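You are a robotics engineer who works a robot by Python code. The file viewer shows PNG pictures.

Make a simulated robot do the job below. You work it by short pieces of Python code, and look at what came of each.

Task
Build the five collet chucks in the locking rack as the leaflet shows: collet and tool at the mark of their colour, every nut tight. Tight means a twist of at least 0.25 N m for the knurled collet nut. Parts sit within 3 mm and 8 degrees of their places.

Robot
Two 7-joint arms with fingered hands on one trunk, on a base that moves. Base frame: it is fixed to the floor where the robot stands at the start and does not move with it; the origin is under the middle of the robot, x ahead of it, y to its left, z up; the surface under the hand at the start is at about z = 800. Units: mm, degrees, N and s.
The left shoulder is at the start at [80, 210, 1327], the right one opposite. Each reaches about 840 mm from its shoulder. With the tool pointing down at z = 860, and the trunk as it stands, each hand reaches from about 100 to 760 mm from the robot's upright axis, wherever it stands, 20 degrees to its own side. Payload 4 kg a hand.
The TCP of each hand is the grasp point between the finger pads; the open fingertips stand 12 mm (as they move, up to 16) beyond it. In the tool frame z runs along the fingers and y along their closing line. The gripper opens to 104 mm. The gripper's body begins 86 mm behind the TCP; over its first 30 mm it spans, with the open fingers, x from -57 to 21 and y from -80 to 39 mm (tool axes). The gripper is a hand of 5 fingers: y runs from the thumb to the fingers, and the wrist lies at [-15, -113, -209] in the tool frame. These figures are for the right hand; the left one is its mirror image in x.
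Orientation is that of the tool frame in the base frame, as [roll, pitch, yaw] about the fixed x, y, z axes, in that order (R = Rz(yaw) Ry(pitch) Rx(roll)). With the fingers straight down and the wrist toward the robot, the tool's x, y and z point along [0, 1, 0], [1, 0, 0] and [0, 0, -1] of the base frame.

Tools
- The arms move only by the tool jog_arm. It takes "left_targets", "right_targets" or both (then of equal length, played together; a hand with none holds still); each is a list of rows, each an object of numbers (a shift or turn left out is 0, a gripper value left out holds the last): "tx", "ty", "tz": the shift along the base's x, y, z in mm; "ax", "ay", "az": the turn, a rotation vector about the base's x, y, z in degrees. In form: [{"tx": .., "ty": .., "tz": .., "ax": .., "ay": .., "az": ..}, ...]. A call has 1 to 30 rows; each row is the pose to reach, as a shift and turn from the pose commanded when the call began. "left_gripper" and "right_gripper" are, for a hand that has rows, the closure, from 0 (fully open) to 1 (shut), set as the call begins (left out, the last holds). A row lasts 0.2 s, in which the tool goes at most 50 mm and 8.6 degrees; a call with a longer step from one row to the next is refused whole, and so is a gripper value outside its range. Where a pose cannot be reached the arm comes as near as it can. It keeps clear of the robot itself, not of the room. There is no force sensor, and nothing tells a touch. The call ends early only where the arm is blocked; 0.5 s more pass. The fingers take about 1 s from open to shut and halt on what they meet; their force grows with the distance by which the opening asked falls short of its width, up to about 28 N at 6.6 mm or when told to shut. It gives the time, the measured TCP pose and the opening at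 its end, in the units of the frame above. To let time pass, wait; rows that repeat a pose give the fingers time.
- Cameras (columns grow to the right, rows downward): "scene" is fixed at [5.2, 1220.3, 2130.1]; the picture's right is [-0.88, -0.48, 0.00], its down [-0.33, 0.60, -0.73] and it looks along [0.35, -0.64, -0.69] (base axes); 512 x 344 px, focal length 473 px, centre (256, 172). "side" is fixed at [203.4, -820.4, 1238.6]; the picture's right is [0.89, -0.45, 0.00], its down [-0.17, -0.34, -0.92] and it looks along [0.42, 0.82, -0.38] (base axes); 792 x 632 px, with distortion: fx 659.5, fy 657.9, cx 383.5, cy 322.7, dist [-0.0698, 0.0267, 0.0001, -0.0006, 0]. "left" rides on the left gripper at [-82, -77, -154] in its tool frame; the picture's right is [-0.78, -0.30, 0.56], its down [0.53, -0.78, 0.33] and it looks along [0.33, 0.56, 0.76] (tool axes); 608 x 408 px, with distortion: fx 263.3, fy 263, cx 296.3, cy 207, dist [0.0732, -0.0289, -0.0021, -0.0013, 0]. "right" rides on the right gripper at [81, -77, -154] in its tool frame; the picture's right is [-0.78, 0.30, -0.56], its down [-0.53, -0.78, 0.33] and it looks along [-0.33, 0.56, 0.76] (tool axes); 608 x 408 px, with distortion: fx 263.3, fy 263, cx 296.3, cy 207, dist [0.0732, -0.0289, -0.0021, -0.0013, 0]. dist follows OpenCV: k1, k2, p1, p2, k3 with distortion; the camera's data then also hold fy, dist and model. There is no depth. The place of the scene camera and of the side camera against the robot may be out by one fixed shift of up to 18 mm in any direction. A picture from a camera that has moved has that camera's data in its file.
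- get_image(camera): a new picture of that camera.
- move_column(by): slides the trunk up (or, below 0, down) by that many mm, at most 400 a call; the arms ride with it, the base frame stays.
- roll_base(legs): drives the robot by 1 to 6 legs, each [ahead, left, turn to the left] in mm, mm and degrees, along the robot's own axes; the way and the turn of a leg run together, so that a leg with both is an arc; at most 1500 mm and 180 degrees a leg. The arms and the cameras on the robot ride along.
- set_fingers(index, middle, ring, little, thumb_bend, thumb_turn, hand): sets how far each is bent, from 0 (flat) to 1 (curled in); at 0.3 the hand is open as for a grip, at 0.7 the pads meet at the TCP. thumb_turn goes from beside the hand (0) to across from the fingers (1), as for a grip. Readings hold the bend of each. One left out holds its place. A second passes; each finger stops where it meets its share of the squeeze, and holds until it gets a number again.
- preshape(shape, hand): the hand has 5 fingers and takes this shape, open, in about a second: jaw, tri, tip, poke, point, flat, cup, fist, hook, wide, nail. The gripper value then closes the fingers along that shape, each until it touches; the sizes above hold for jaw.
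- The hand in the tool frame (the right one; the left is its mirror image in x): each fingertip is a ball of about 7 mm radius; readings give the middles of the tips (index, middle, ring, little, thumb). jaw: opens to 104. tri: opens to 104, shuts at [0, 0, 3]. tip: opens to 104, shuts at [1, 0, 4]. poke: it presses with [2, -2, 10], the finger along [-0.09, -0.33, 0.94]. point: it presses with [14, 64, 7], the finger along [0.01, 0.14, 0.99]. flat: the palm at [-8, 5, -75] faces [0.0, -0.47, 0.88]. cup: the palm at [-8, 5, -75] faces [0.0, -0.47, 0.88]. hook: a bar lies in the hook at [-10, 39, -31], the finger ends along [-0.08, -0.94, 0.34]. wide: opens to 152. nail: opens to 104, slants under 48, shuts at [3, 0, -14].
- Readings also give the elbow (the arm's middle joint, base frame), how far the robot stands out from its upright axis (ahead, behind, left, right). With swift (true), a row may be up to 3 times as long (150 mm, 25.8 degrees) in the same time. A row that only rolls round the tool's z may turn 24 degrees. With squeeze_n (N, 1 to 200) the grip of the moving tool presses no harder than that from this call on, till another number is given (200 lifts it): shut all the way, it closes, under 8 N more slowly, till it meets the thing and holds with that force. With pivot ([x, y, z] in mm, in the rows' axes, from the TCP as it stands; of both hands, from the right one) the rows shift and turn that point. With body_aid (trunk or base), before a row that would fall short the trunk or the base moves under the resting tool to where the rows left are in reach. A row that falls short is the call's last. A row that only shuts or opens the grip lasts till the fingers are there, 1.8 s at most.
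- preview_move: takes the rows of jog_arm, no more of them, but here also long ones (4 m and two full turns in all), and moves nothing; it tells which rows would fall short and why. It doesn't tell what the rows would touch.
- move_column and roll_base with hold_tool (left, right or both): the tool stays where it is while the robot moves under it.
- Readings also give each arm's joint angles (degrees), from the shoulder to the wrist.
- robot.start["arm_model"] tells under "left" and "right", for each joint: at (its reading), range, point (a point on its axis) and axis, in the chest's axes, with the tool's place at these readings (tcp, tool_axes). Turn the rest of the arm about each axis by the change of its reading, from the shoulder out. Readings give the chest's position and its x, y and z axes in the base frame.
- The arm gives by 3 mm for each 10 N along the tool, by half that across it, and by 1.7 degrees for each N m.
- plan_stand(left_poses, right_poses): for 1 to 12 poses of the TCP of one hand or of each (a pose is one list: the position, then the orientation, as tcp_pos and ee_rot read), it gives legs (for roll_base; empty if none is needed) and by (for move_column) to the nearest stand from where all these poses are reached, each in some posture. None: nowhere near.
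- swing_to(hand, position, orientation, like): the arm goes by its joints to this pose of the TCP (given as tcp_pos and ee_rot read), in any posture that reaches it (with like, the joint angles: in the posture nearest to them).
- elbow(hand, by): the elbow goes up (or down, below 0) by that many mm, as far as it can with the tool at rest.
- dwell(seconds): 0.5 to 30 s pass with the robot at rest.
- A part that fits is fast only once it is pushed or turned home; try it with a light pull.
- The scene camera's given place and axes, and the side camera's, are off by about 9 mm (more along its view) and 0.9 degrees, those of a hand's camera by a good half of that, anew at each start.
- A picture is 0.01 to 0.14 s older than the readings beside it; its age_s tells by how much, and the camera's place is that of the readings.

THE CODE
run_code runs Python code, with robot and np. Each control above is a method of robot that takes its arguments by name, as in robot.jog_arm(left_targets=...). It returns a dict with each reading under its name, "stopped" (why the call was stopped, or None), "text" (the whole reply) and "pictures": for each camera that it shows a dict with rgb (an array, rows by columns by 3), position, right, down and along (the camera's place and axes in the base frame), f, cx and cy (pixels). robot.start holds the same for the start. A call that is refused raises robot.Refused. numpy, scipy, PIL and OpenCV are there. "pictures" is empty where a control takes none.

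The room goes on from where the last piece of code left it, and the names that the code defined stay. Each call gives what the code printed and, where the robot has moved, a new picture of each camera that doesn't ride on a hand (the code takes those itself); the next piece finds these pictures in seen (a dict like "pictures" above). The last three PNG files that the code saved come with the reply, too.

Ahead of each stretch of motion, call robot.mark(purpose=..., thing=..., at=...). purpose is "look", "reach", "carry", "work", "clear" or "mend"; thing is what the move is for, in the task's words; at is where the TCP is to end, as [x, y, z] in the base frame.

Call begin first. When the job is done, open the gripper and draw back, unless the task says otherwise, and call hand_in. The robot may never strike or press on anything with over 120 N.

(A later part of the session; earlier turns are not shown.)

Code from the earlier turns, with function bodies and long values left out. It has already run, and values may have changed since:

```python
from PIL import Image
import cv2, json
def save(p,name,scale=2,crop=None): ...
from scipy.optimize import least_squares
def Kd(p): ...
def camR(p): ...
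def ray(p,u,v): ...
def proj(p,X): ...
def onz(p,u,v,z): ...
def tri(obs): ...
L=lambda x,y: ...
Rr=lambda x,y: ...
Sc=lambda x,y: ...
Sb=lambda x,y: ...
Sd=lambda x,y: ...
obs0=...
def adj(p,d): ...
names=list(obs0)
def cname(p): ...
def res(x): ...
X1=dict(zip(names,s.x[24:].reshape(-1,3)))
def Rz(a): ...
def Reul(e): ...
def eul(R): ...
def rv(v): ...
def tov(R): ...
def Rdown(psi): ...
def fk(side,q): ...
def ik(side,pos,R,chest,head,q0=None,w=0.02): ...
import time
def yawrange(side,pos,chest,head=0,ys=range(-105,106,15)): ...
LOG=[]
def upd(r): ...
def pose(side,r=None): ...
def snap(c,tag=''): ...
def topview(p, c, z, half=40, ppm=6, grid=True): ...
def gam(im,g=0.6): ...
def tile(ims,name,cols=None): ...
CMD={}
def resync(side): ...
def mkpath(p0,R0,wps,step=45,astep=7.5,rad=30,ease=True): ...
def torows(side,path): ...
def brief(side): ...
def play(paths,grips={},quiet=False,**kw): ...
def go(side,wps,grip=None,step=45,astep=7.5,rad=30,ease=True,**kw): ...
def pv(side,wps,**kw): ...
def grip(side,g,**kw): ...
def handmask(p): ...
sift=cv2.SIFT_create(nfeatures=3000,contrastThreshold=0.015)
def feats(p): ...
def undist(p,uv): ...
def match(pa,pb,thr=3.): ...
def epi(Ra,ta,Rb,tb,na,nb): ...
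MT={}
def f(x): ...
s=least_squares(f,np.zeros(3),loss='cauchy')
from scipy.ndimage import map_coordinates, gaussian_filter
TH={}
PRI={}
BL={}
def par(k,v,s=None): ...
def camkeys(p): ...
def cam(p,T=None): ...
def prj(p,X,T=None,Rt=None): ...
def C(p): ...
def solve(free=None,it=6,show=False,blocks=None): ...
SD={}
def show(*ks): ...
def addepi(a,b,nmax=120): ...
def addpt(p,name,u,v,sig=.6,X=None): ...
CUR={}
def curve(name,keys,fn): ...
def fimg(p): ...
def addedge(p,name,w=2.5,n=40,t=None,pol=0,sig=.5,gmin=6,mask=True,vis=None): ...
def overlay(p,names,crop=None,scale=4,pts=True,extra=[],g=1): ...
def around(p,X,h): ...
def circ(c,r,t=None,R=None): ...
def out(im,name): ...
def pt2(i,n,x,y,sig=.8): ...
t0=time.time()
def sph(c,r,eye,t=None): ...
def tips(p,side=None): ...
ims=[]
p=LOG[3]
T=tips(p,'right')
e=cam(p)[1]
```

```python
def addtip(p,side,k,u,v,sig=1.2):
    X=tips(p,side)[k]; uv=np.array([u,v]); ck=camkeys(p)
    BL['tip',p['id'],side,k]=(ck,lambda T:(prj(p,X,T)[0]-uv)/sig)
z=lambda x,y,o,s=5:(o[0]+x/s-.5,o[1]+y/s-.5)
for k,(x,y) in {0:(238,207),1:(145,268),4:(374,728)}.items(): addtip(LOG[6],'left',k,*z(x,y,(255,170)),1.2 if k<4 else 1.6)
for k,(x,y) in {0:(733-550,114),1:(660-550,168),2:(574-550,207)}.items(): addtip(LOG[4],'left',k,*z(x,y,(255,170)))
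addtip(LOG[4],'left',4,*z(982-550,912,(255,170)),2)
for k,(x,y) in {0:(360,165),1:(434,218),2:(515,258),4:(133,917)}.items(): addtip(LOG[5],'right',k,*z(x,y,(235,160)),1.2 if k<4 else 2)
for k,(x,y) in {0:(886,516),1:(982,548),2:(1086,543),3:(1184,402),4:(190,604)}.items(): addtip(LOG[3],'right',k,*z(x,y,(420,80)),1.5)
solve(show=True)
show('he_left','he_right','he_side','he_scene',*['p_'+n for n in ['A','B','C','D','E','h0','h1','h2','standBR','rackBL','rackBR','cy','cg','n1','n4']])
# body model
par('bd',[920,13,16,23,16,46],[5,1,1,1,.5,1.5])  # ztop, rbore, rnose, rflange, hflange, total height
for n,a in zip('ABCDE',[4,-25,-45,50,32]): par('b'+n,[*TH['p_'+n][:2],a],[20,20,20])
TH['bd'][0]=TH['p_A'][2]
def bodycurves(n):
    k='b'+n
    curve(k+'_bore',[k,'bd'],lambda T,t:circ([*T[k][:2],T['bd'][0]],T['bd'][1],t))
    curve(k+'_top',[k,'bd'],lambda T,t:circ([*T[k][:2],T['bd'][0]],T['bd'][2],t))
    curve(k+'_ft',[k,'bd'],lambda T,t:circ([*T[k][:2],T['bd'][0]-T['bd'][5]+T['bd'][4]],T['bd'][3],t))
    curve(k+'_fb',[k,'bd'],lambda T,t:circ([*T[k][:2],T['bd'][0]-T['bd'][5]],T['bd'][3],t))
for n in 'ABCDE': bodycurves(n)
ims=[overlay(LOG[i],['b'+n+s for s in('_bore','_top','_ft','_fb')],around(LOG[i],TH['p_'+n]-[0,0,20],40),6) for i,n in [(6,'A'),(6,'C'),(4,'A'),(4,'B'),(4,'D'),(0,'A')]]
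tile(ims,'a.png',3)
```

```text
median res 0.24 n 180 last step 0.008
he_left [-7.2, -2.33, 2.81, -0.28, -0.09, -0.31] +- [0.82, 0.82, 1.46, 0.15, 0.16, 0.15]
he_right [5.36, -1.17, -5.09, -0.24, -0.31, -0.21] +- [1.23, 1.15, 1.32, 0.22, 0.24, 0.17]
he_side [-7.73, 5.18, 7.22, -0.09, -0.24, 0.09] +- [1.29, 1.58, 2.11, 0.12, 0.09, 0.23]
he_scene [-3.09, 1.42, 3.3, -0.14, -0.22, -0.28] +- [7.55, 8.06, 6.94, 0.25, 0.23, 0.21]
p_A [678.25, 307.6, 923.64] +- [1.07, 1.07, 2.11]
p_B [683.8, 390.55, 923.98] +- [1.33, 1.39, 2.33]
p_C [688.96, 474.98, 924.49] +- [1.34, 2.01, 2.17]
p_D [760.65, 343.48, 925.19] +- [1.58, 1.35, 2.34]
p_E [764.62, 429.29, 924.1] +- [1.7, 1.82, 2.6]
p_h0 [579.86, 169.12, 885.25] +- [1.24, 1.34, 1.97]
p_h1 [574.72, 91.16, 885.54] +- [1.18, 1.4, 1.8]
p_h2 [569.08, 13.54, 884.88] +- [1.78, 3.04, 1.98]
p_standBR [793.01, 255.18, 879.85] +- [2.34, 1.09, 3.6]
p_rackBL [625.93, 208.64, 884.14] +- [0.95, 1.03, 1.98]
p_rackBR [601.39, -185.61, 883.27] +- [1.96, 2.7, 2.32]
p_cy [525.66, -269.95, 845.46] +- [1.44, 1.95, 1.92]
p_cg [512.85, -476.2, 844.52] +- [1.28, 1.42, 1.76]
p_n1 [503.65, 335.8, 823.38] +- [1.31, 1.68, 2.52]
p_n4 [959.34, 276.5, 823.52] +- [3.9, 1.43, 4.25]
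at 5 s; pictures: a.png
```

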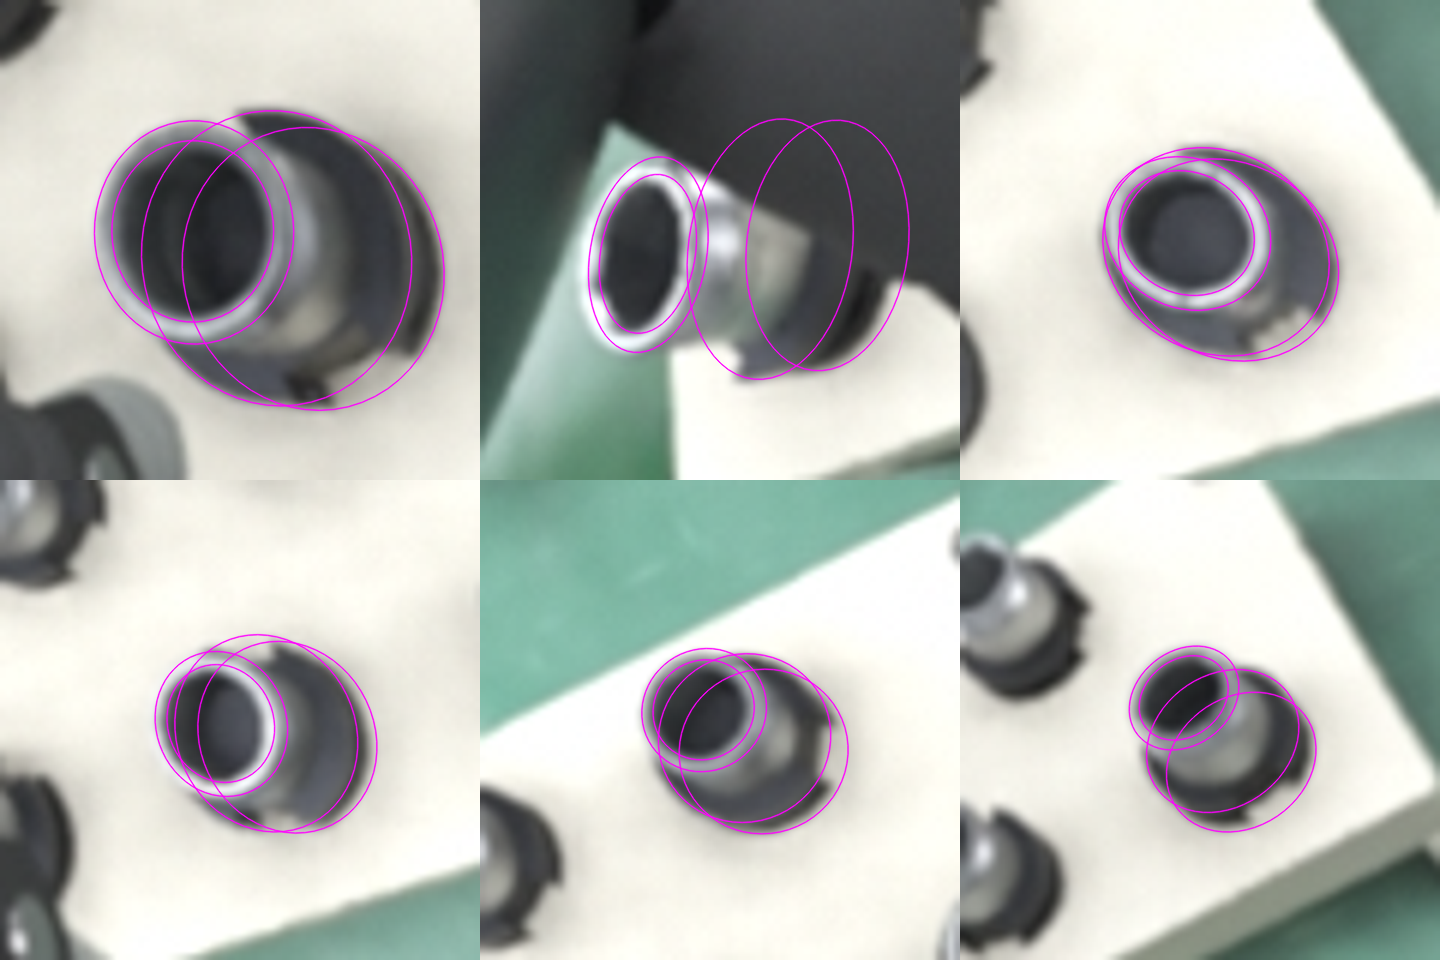

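```python
VIS={0:'ABCD',4:'ABDE',6:'AC'}
for rep in range(2):
    for i,ns in VIS.items():
        for n in ns: addedge(LOG[i],'b'+n+'_bore',w=2,n=24,pol=1,mask=False)
    solve(it=3)
show('bd',*['b'+n for n in 'ABCDE'],'he_left')
def pixrays(p,crop):
    x0,y0,x1,y1=[int(c) for c in crop]; Hh,W=p['rgb'].shape[:2]; x0=max(x0,0);y0=max(y0,0);x1=min(x1,W);y1=min(y1,Hh)
    U,V=np.meshgrid(np.arange(x0,x1),np.arange(y0,y1)); R,t=cam(p)
    return undist(p,np.c_[U.ravel(),V.ravel()])@R.T,t,p['rgb'][y0:y1,x0:x1].reshape(-1,3).astype(float),U.shape
def flange_sd(d,t,x,y,yaw,zb,rf=23,sw=8,sr=16.5,hf=16):
    sd=[];c,s=np.cos(np.radians(yaw)),np.sin(np.radians(yaw))
    for z_ in np.linspace(zb,zb+hf,9):
        q=t+d*((z_-t[2])/d[:,2])[:,None]; dx,dy=q[:,0]-x,q[:,1]-y; a=np.abs(c*dx+s*dy); b=np.abs(-s*dx+c*dy)
        sd.append(np.maximum(np.hypot(dx,dy)-rf,np.minimum(sw-b,a-sr)))
    return np.min(sd,0)
def nose_sd(d,t,x,y,z0,z1,r):
    return np.min([np.hypot(*((t+d*((z_-t[2])/d[:,2])[:,None])[:,:2]-[x,y]).T)-r for z_ in np.linspace(z0,z1,12)],0)
def fitflange(p,c,zb,yaw,free=True,dims=(23,8,16.5),usemask=False,lo=95,hi=190):
    D=np.linalg.norm(cam(p)[1]-[*c,zb]); mmpp=D/p['f']
    crop=around(p,[*c,zb+8],36/mmpp); d,t,I,sh=pixrays(p,crop); g=np.clip((hi-I.mean(1))/(hi-lo),0,1)
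    ok=(nose_sd(d,t,*c,zb+16,zb+46,16)>1.2*mmpp)&(np.abs(flange_sd(d,t,*c,yaw,zb,23,0,30))<8)&(np.abs(I[:,1]-I[:,0])<25)
    if usemask is not False:
        x0,y0=max(int(crop[0]),0),max(int(crop[1]),0); ok&=usemask[y0:y0+sh[0],x0:x0+sh[1]].ravel()>0
    def mod(x): return 1/(1+np.exp(flange_sd(d,t,x[0],x[1],x[2],zb,x[3],x[4],dims[2])/(.35*mmpp)))
    x0=np.array([*c,yaw,dims[0],dims[1]])
    s=least_squares(lambda x:np.r_[(mod(x)-g)[ok],(x-x0)*[.2,.2,.005,.5,.5]],x0,loss='soft_l1',f_scale=.2)
    vis=np.stack([g,mod(s.x),mod(s.x)],1)*ok[:,None]*255+(~ok)[:,None]*60
    return s.x,cv2.resize(vis.reshape(*sh,3).astype(np.uint8),(300,300),interpolation=cv2.INTER_NEAREST)
ims=[]
for i,n in [(6,'A'),(4,'A'),(0,'A'),(4,'B'),(0,'B'),(4,'D'),(0,'D'),(4,'E'),(0,'C'),(6,'D')]:
    k='b'+n; x,im=fitflange(LOG[i],TH[k][:2],TH['bd'][0]-46,TH[k][2]); print(i,n,x); ims.append(im)
tile(ims,'a.png',5)
```

```text
bd [925.11, 15.46, 16.0, 23.0, 16.0, 46.0] +- [1.5, 0.1, 1.0, 1.0, 0.5, 1.5]
bA [678.11, 307.55, 4.0] +- [0.81, 0.8, 20.0]
bB [683.38, 391.94, -25.0] +- [0.88, 0.94, 20.0]
bC [688.61, 476.41, -45.0] +- [0.97, 1.37, 20.0]
bD [759.52, 344.15, 50.0] +- [1.02, 0.88, 20.0]
bE [763.33, 425.41, 32.0] +- [1.09, 1.07, 20.0]
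he_left [-7.31, -2.69, 3.29, -0.39, -0.02, -0.25] +- [0.78, 0.79, 1.39, 0.14, 0.15, 0.14]
6 A [677.5 307.4   7.7  22.8   6.3]
4 A [677.7 307.4   7.2  22.4   7.5]
0 A [677.4 307.4   5.7  22.2   7.5]
4 B [683.2 391.7 -18.   22.1   7.1]
0 B [682.7 391.9 -20.   22.2   7.1]
4 D [760.  344.5  56.4  22.3   7.8]
0 D [759.4 344.4  59.8  22.    7.4]
4 E [765.7 429.   31.3  22.1   7.8]
0 C [688.5 476.5 -41.9  22.2   7.7]
6 D [759.8 344.4  56.3  22.7   6.8]
at 5 s; pictures: a.png
```

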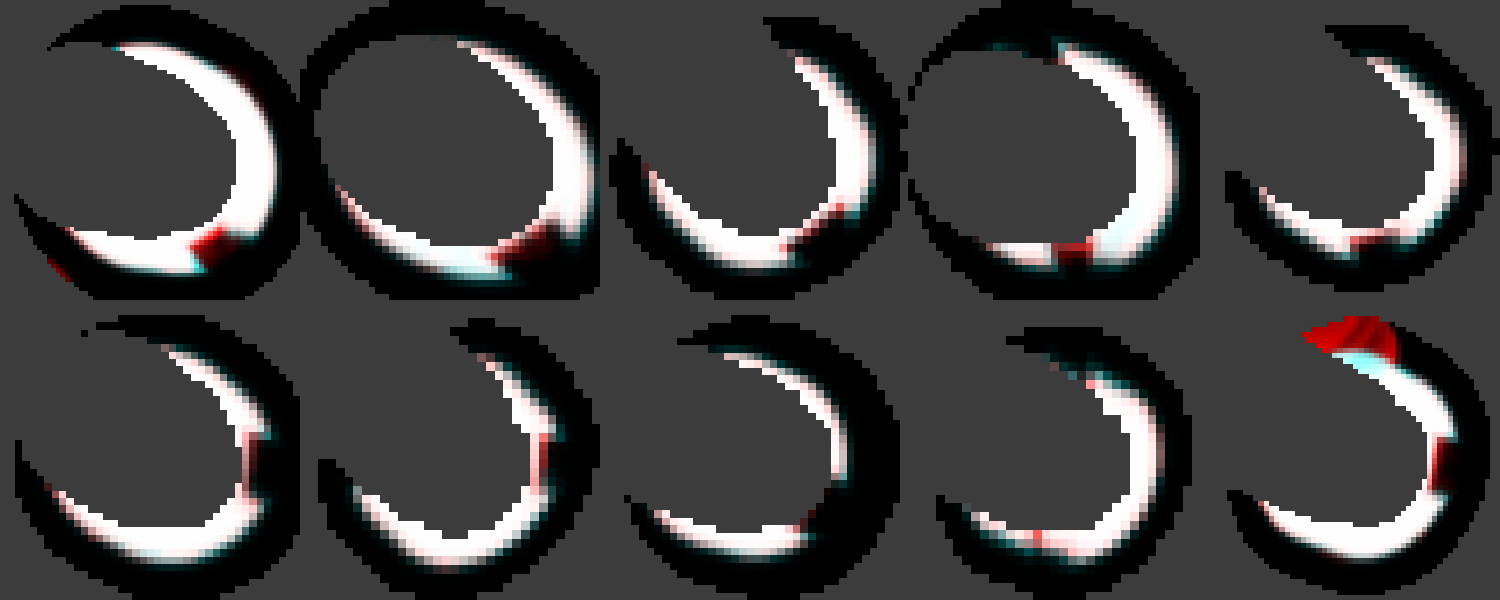

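```python
TH['bd'][1]=12.5
for rep in range(2):
    for i,ns in VIS.items():
        for n in ns: addedge(LOG[i],'b'+n+'_bore',w=2,n=24,pol=-1,mask=False)
    solve(it=3)
show('bd',*['b'+n for n in 'ABCDE'],'he_left')
for i,n in [(6,'A'),(4,'A'),(0,'A'),(4,'B'),(0,'B'),(4,'D'),(0,'D'),(4,'E'),(0,'C'),(6,'D')]:
    k='b'+n; x,im=fitflange(LOG[i],TH[k][:2],TH['bd'][0]-46,TH[k][2],dims=(23,8,18.2),lo=70,hi=170); print(i,n,x)
r=go('left',[([676.3,307.5,960],None),([676.3,307.5,912],None)],step=30)
p=snap('left','A open');print(p['id'],r['left_fingertips'])
n='A';out(overlay(p,['b'+n+s for s in('_bore','_top','_ft','_fb')],(220,170,400,350),6),'a.png')
```

```text
bd [925.26, 12.35, 16.0, 23.0, 16.0, 46.0] +- [1.39, 0.06, 1.0, 1.0, 0.5, 1.5]
bA [678.07, 307.65, 4.0] +- [0.8, 0.76, 20.0]
bB [683.62, 392.13, -25.0] +- [0.86, 0.86, 20.0]
bC [689.16, 476.12, -45.0] +- [0.95, 1.09, 20.0]
bD [760.67, 345.0, 50.0] +- [0.94, 0.82, 20.0]
bE [766.51, 429.75, 32.0] +- [1.0, 0.94, 20.0]
he_left [-7.13, -2.23, 3.07, -0.28, -0.11, -0.25] +- [0.75, 0.78, 1.41, 0.14, 0.14, 0.14]
6 A [678.4 307.6   6.2  22.5   7.4]
4 A [678.7 307.8   8.   21.9   7.9]
0 A [678.8 307.9   5.1  21.9   8.1]
4 B [683.4 391.7 -18.1  21.6   8. ]
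0 B [683.8 392.5 -20.4  21.7   7.9]
4 D [760.9 344.9  57.   21.9   8. ]
0 D [760.7 345.   59.7  21.5   8.1]
4 E [766.5 429.4  30.2  21.6   8.1]
0 C [689.2 477.1 -43.2  21.6   8.1]
6 D [761.  345.   56.8  22.3   7.6]
left t 6.5 pos [675.6 307.4 912.6] rot [-179.8, -0.1, 90.1] err [-0.7 -0.1  0.6] [0.1 0.2 0.1] open 62.1 elbow [295.8, 227.1, 1026.7] q [25.7, 9.5, -5.4, 95.2, 13.6, -69.7, -20.8]
7 [[-9.0, 38.1, 3.8], [9.1, 38.1, 4.3], [25.6, -6.5, -55.3], [36.9, -8.7, -61.5], [0.1, -39.2, 3.4]]
at 7 s; pictures: scene, side, a.png
```

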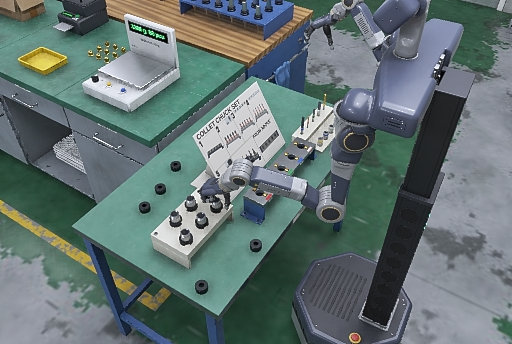

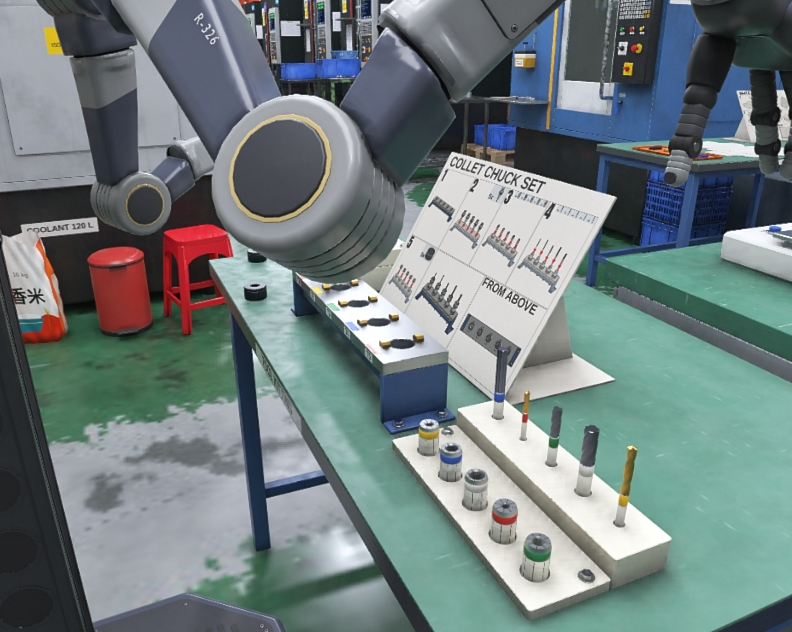

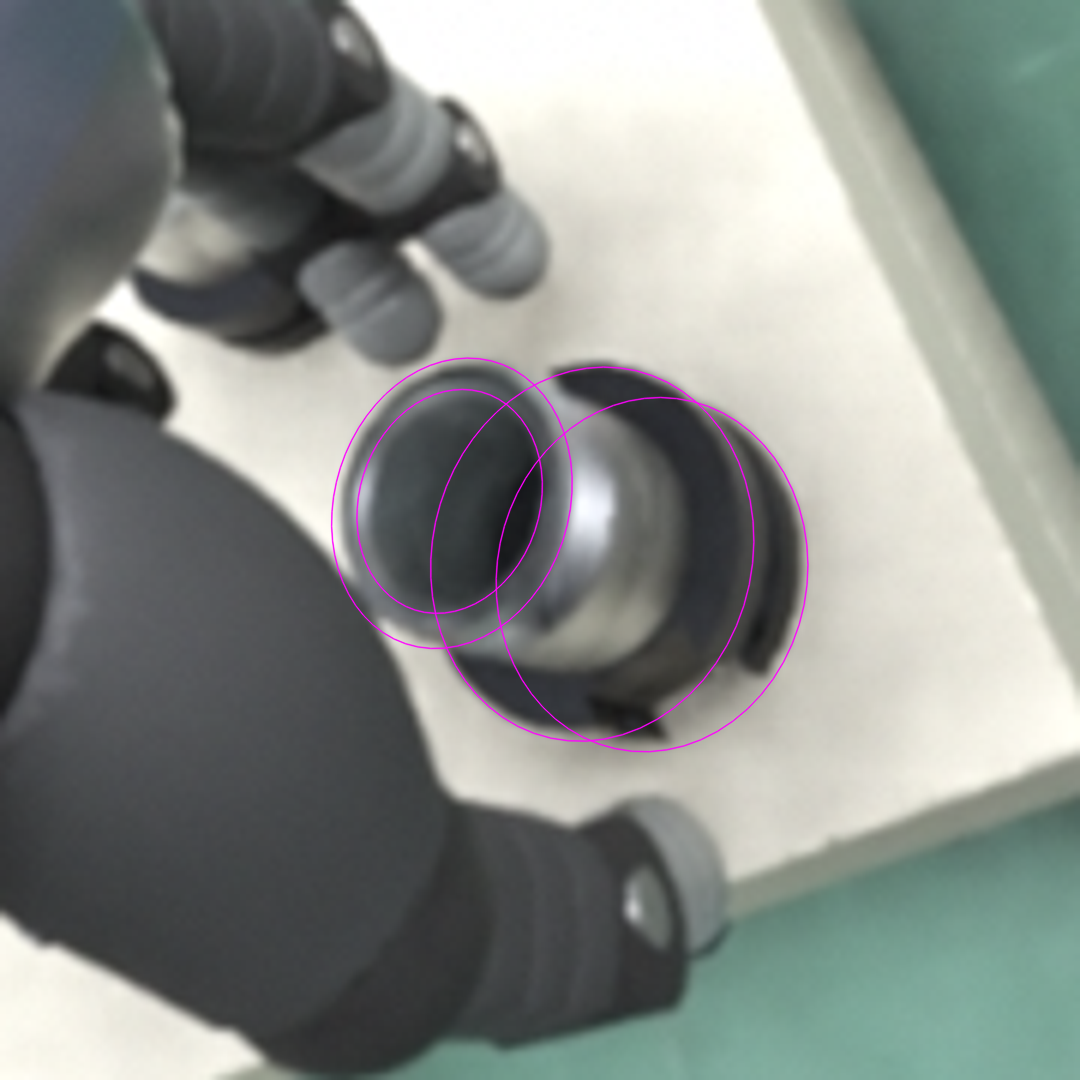

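```python
r=grip('left',1.0);print(r['left_fingertips'],r['left_bend'])
p=snap('left','A shut');print(p['id'])
n='A';out(overlay(p,['b'+n+s for s in('_bore','_top','_ft','_fb')],(220,170,400,350),6),'a.png')
```

```text
left t 8.8 pos [675.5 307.1 912.2] rot [-179.8, 0.0, 90.0] err [-0.8 -0.4  0.2] [-0.   0.2 -0. ] open 21.8 elbow [295.8, 227.1, 1026.7] q [25.7, 9.4, -5.4, 95.1, 13.7, -69.7, -20.8]
[[-8.9, 17.4, 3.3], [8.7, 19.0, 2.8], [24.9, -6.4, -59.7], [36.1, -7.6, -65.6], [-0.3, -19.6, 3.3]] [0.61, 0.62, 0.98, 0.99, 0.6, 1.0]
8
at 9 s; pictures: scene, side, a.png
```

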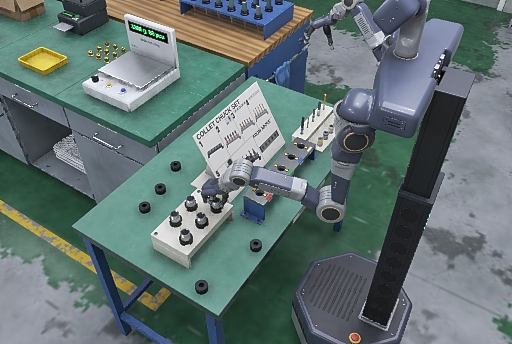

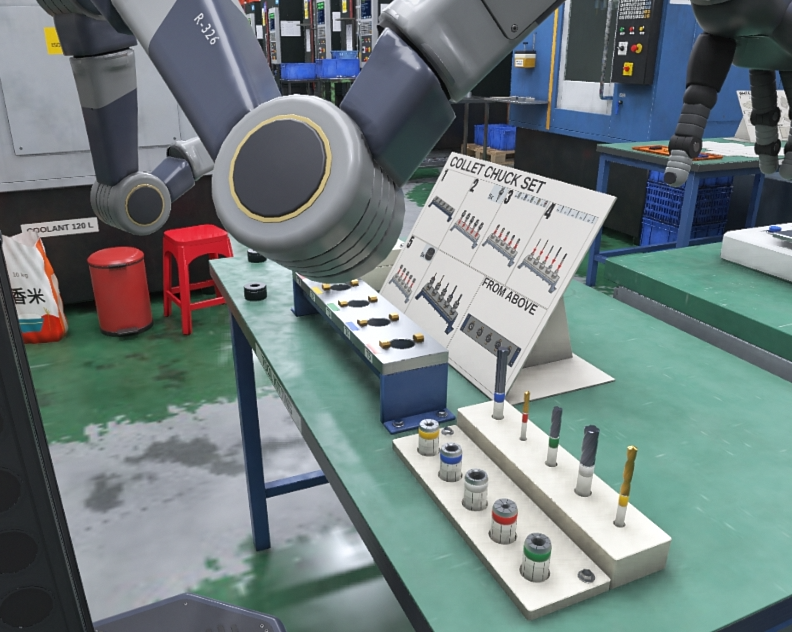

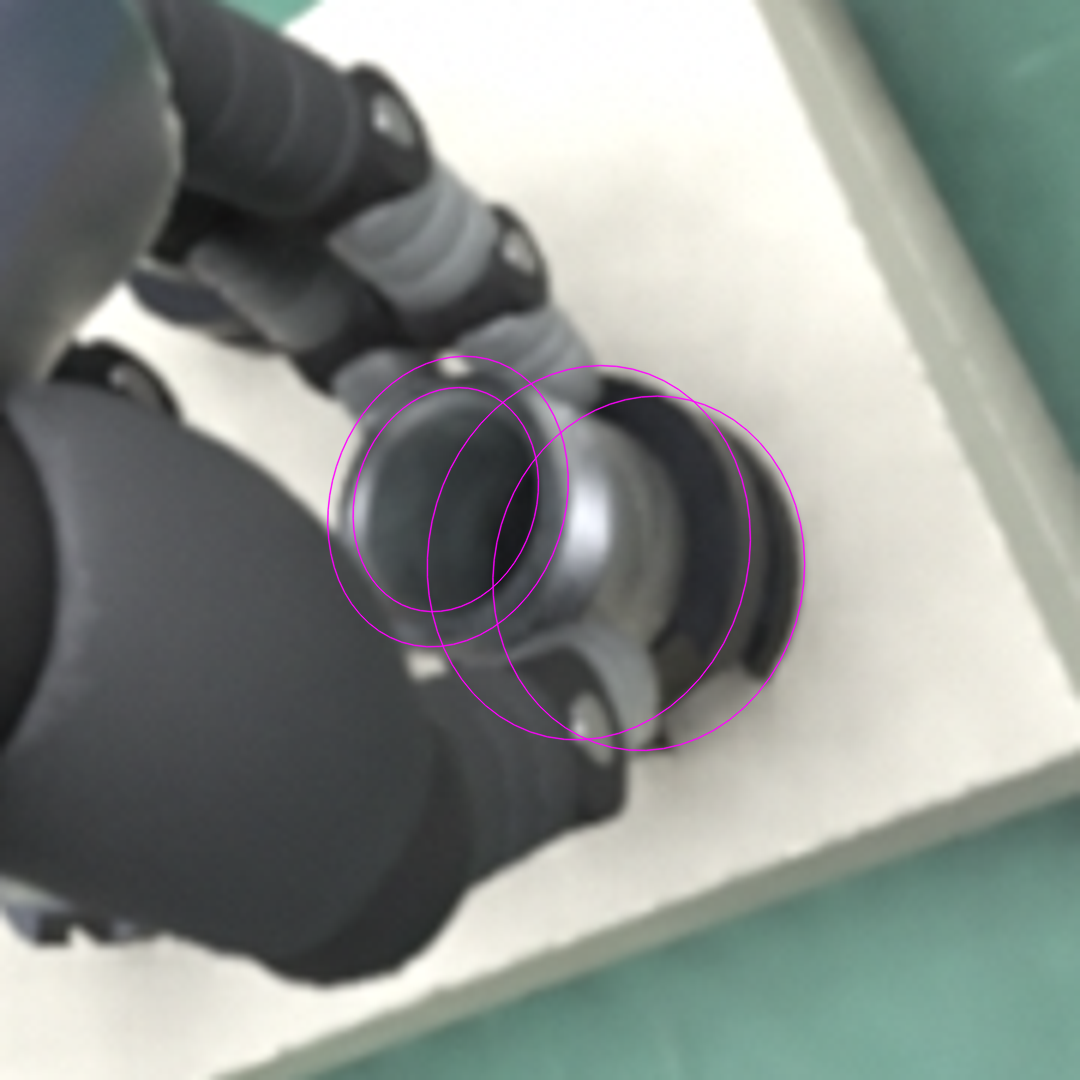

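```python
robot.mark(purpose='carry',thing='chuck body',at=[559,-142,917])
w=[([676.3,307.5,1020],None),([600,50,1020],Rdown(-6)),([559,-142,1000],Rdown(-10))]
pv('left',w)
r=go('left',w,rad=25);print(r['left_fingertips'])
p=snap('left','A hover h4');ps=snap('side','A hover h4');print(p['id'],ps['id'])
save(p,'l.png');save(ps,'s.png',6,(320,220,480,390))
```

```text
every row is in reach
left fingertips at the last pose, as now bent (base frame): [[573.0, -153.0, 997.0], [577.0, -136.0, 998.0], [554.0, -116.0, 1061.0], [556.0, -105.0, 1067.0], [538.0, -138.0, 998.0]]
left t 12.2 pos [ 556.2 -139.6 1000. ] rot [-179.9, -0.2, 80.1] err [-2.8  2.4  0. ] [0.2 0.1 0.1] open 20.4 elbow [388.4, 147.8, 1058.4] q [-32.3, 29.6, -37.9, 93.9, -13.8, -97.7, 55.2]
[[-8.8, 17.6, 3.3], [10.3, 19.4, 4.0], [24.7, -5.0, -66.3], [37.4, -5.5, -69.4], [0.2, -18.7, 2.2]]
9 10
at 12 s; pictures: scene, side, l.png, s.png
```

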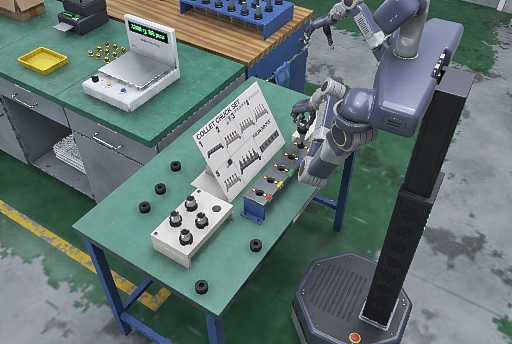

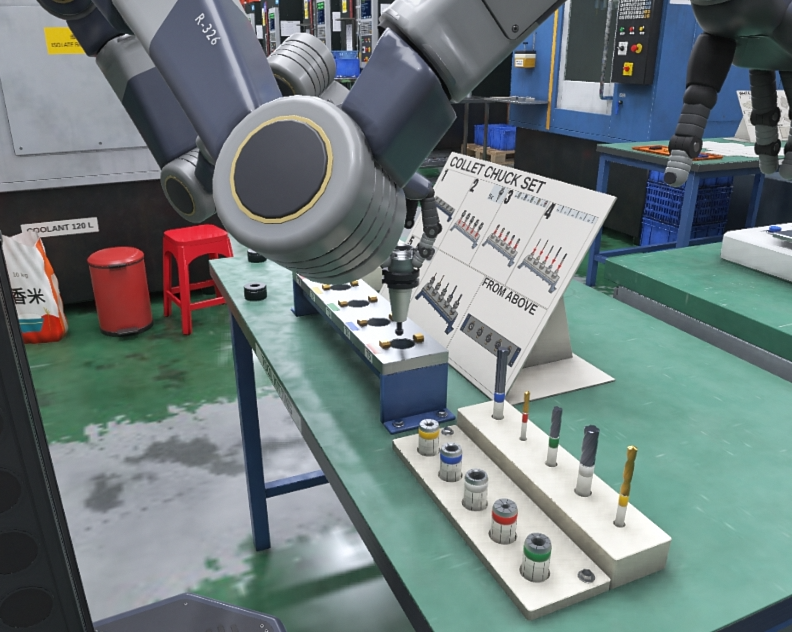

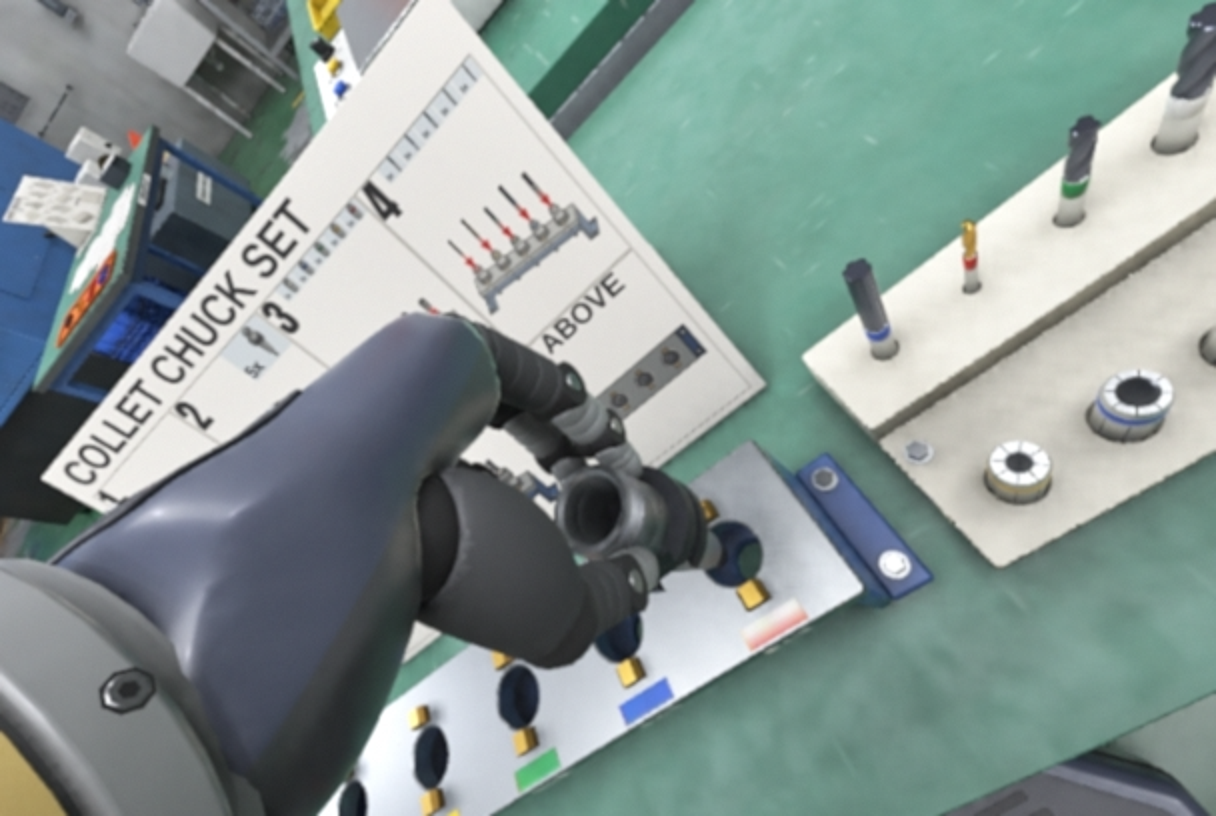

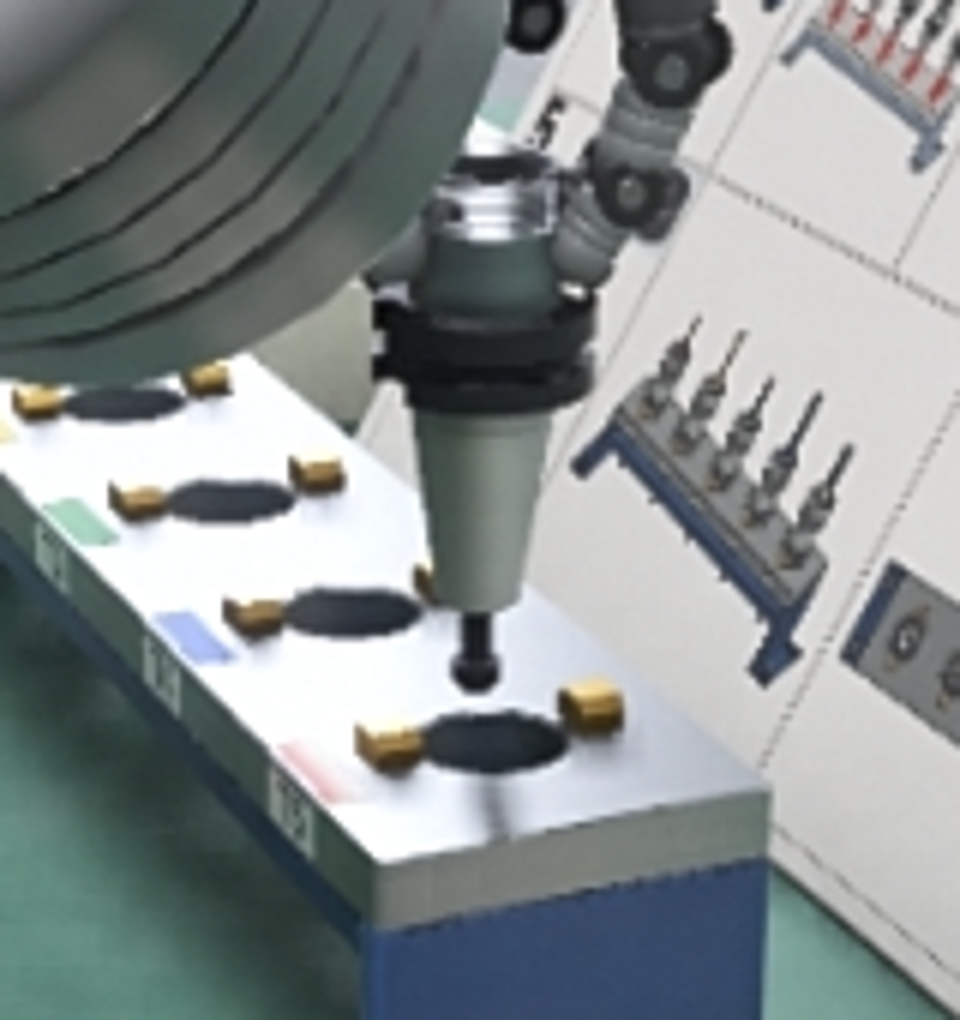

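```python
par('rk',[569.5,13,884.5,-3.6,78,16.5],[10,10,10,3,3,2])   # x,y,z,yaw,pitch,hole r
par('rk2',[-44,46,197.5,-197.5],[5,5,5,5])
def rk(T,a,b,dz=0):
    c=T['rk']; R=Rz(c[3]); return c[:3]+np.c_[np.broadcast_arrays(a,b,dz)[0],np.broadcast_arrays(a,b,dz)[1],np.broadcast_arrays(a,b,dz)[2]]@R.T
def hole(i,T=None): T=T or TH; return rk(T,0,(2-i)*T['rk'][4])[0]
for i in range(5): curve('hole%d'%i,['rk'],lambda T,t,i=i:circ(hole(i,T),T['rk'][5],t))
curve('rkF',['rk','rk2'],lambda T,t:rk(T,T['rk2'][0],-190+380*t))
curve('rkB',['rk','rk2'],lambda T,t:rk(T,T['rk2'][1],-190+380*t))
curve('rkL',['rk','rk2'],lambda T,t:rk(T,-40+80*t,T['rk2'][2]))
curve('rkR',['rk','rk2'],lambda T,t:rk(T,-40+80*t,T['rk2'][3]))
RK=['hole%d'%i for i in range(5)]+['rkF','rkB','rkL','rkR']
for a,b in [(9,0),(9,4),(9,6),(7,6),(7,4),(9,1),(9,5)]: print(a,b,addepi(a,b))
for n,x,y in [('cy',1020,463),('cb',1140,391),('ttb',859,266),('ttr',969,224),('ttg',1085,123),('tbb',884,349),('tbr',971,287),('tbg',1070,217),('tbw',1175,143),('trayFL',998,567),('blockFL',803,357),('rackBR',752,440),('screw1',893,563),('screw2',823,478),('h2',519,697),('h1',431,757)]: pt2(9,n,x,y)
solve(show=True);show('he_left','he_right','he_side','pp9')
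out(overlay(LOG[9],RK,(150,200,480,408),4),'a.png');out(overlay(LOG[3],RK,(280,250,460,390),6),'b.png');out(overlay(LOG[0],RK,(420,70,608,240),5),'c.png')
```

```text
9 0 27
9 4 29
9 6 31
7 6 120
7 4 120
9 1 0
9 5 0
median res 0.28 n 213 last step 0.061
he_left [-6.54, -2.22, 2.41, -0.29, -0.2, -0.18] +- [0.59, 0.61, 1.11, 0.11, 0.1, 0.08]
he_right [5.39, -1.39, -4.86, -0.29, -0.36, -0.16] +- [1.08, 1.06, 1.26, 0.18, 0.19, 0.12]
he_side [-8.0, 5.25, 6.61, -0.07, -0.24, 0.15] +- [1.22, 1.38, 1.95, 0.11, 0.09, 0.16]
pp9 [-0.02, -0.19, 0.17, 0.06, 0.08, -0.02] +- [0.44, 0.47, 0.44, 0.05, 0.04, 0.05]
at 12 s; pictures: a.png, b.png, c.png
```

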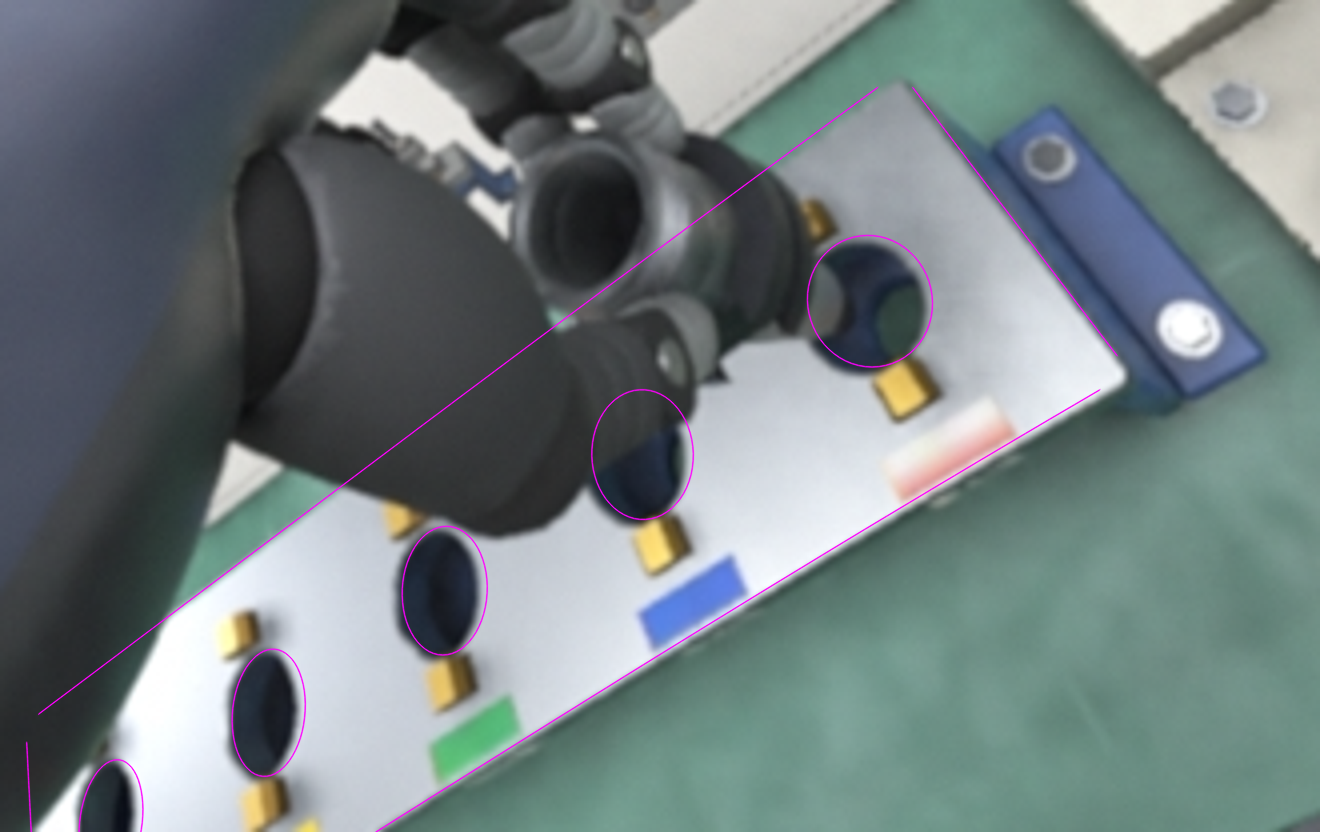

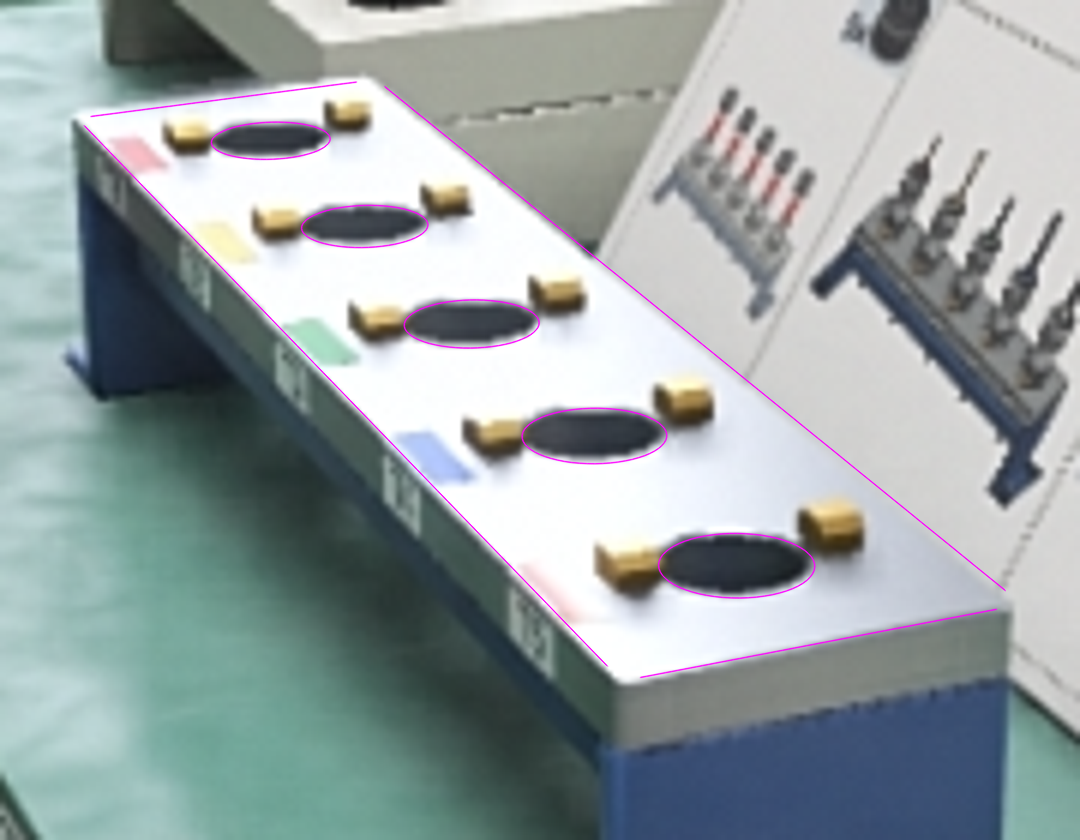

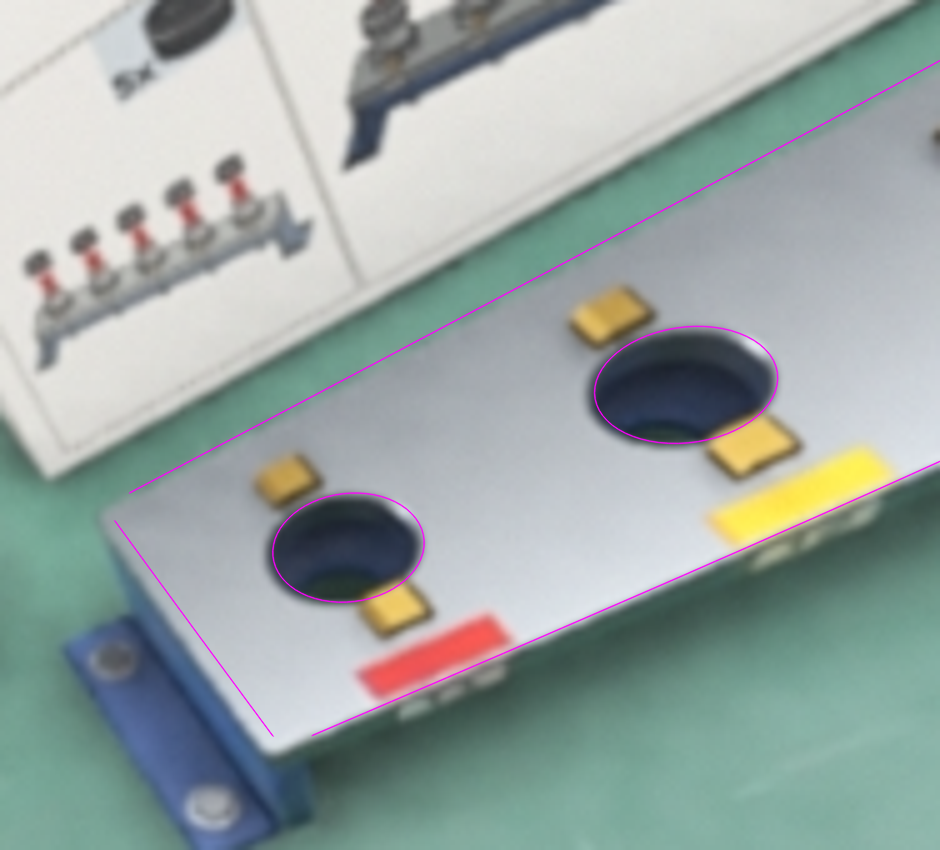

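```python
th_=np.array([t for t in (np.arange(36)+.5)/36 if .09<t%0.5<.41])
def heldmask(p,poly=None):
    m=handmask(p)
    if poly is not None: cv2.fillPoly(m,[np.array(poly,np.int32)],0)
    return m
m9=heldmask(LOG[9],[(270,220),(330,225),(364,255),(364,290),(330,310),(290,340),(270,330)])
m9[310:345,290:330]=255; cv2.fillPoly(m9,[np.array([(270,290),(326,290),(322,312),(300,326),(285,338),(260,338)],np.int32)],0)
for rep in range(2):
    for i in (0,1): addedge(LOG[0],'hole%d'%i,t=th_,w=2,pol=-1)
    for i in range(5): addedge(LOG[9],'hole%d'%i,t=th_,w=2.5,pol=-1,mask=m9); addedge(LOG[3],'hole%d'%i,t=th_,w=1.5,pol=-1)
    for i in (4,6): addedge(LOG[i],'hole0',t=th_,w=2.5,pol=-1)
    for i in (0,4,6):
        for c in ('rkB','rkL','rkF'): addedge(LOG[i],c,w=2.5,n=30 if c!='rkL' else 10)
    for c in ('rkB','rkR','rkF'): addedge(LOG[9],c,w=2.5,n=30 if c!='rkR' else 10,mask=m9)
    for c in ('rkR','rkF'): addedge(LOG[3],c,w=2,n=20 if c!='rkR' else 10)
    solve(it=3,show=True)
show('rk','rk2','he_left','he_side','pp9','bA','bd');print([hole(i) for i in range(5)])
# generic upright round part: pose = x,y,z,tilt about x,tilt about y
def axR(v): return rv([v[3],v[4],0])
def ring(k,name,dz,r): curve(name,[k],lambda T,t:circ(T[k][:3]+axR(T[k])@[0,0,dz],r,t,axR(T[k])))
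def limb(k,name,p,z0,r0,z1,r1,sgn,dr=None):
    def fn(T,t):
        v=T[k];R=axR(v); e=R.T@(cam(p,T)[1]-v[:3]); zz=z0+(z1-z0)*t; rr=r0+(r1-r0)*t+(T[dr][0] if dr else 0); sl=(r1-r0)/(z1-z0)
        rho=np.hypot(e[0],e[1]); ph=np.arctan2(e[1],e[0])+sgn*np.arccos(np.clip((rr+sl*(e[2]-zz))/rho,-1,1))
        return v[:3]+np.c_[rr*np.cos(ph),rr*np.sin(ph),zz]@R.T
    curve(name,[k]+([dr] if dr else []),fn)
tc,Rc=pose('left');k=par('hA',[*(tc+[1,0,13]),0,0],[3,3,2,2,2]); par('drs',[0],[1])
ring(k,'hA_bore',0,12.35);ring(k,'hA_ft',-30,22.3);ring(k,'hA_fb',-46,22.3)
limb(k,'hA_s1',LOG[10],-52,15.2,-92,9.2,1,'drs');limb(k,'hA_s2',LOG[10],-52,15.2,-92,9.2,-1,'drs');ring(k,'hA_end',-95,8.8)
HN=['hA_bore','hA_ft','hA_fb','hA_s1','hA_s2','hA_end']
for rep in range(2):
    addedge(LOG[9],'hA_bore',w=2.5,pol=-1,mask=False,n=30)
    for c in('hA_s1','hA_s2'): addedge(LOG[10],c,w=2.5,n=16)
    solve(free=['hA','drs'])
show('hA','drs');print(tc,CMD['left'][0])
out(overlay(LOG[9],RK+HN,(260,210,420,340),7),'a.png');out(overlay(LOG[10],RK+HN,(350,230,460,370),8),'b.png')
```

```text
median res 0.3 n 223 last step 0.028
median res 0.31 n 223 last step 0.008
rk [569.51, 14.85, 884.93, -3.75, 78.08, 16.25] +- [0.6, 0.57, 0.81, 0.06, 0.09, 0.06]
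rk2 [-44.54, 44.37, 199.49, -199.15] +- [0.15, 0.15, 0.23, 0.26]
he_left [-6.16, -2.52, 2.81, -0.33, -0.26, -0.23] +- [0.52, 0.56, 0.98, 0.1, 0.08, 0.06]
he_side [-7.84, 5.2, 7.3, -0.05, -0.24, 0.16] +- [1.03, 1.02, 1.46, 0.07, 0.07, 0.13]
pp9 [-0.11, -0.54, 0.13, 0.06, 0.08, -0.0] +- [0.4, 0.41, 0.42, 0.05, 0.04, 0.04]
bA [678.23, 307.79, 4.0] +- [0.6, 0.58, 20.0]
bd [925.58, 12.35, 16.0, 23.0, 16.0, 46.0] +- [0.95, 0.06, 1.0, 1.0, 0.5, 1.5]
[array([579.7, 170.7, 884.9]), array([574.6,  92.8, 884.9]), array([569.5,  14.8, 884.9]), array([564.4, -63.1, 884.9]), array([ 559.3, -141. ,  884.9])]
hA [560.68, -137.63, 1007.07, -1.27, 2.81] +- [0.51, 0.39, 0.87, 0.87, 0.36]
drs [-1.04] +- [0.14]
[ 556.2 -139.6 1000. ] [ 559. -142. 1000.]
at 12 s; pictures: a.png, b.png
```

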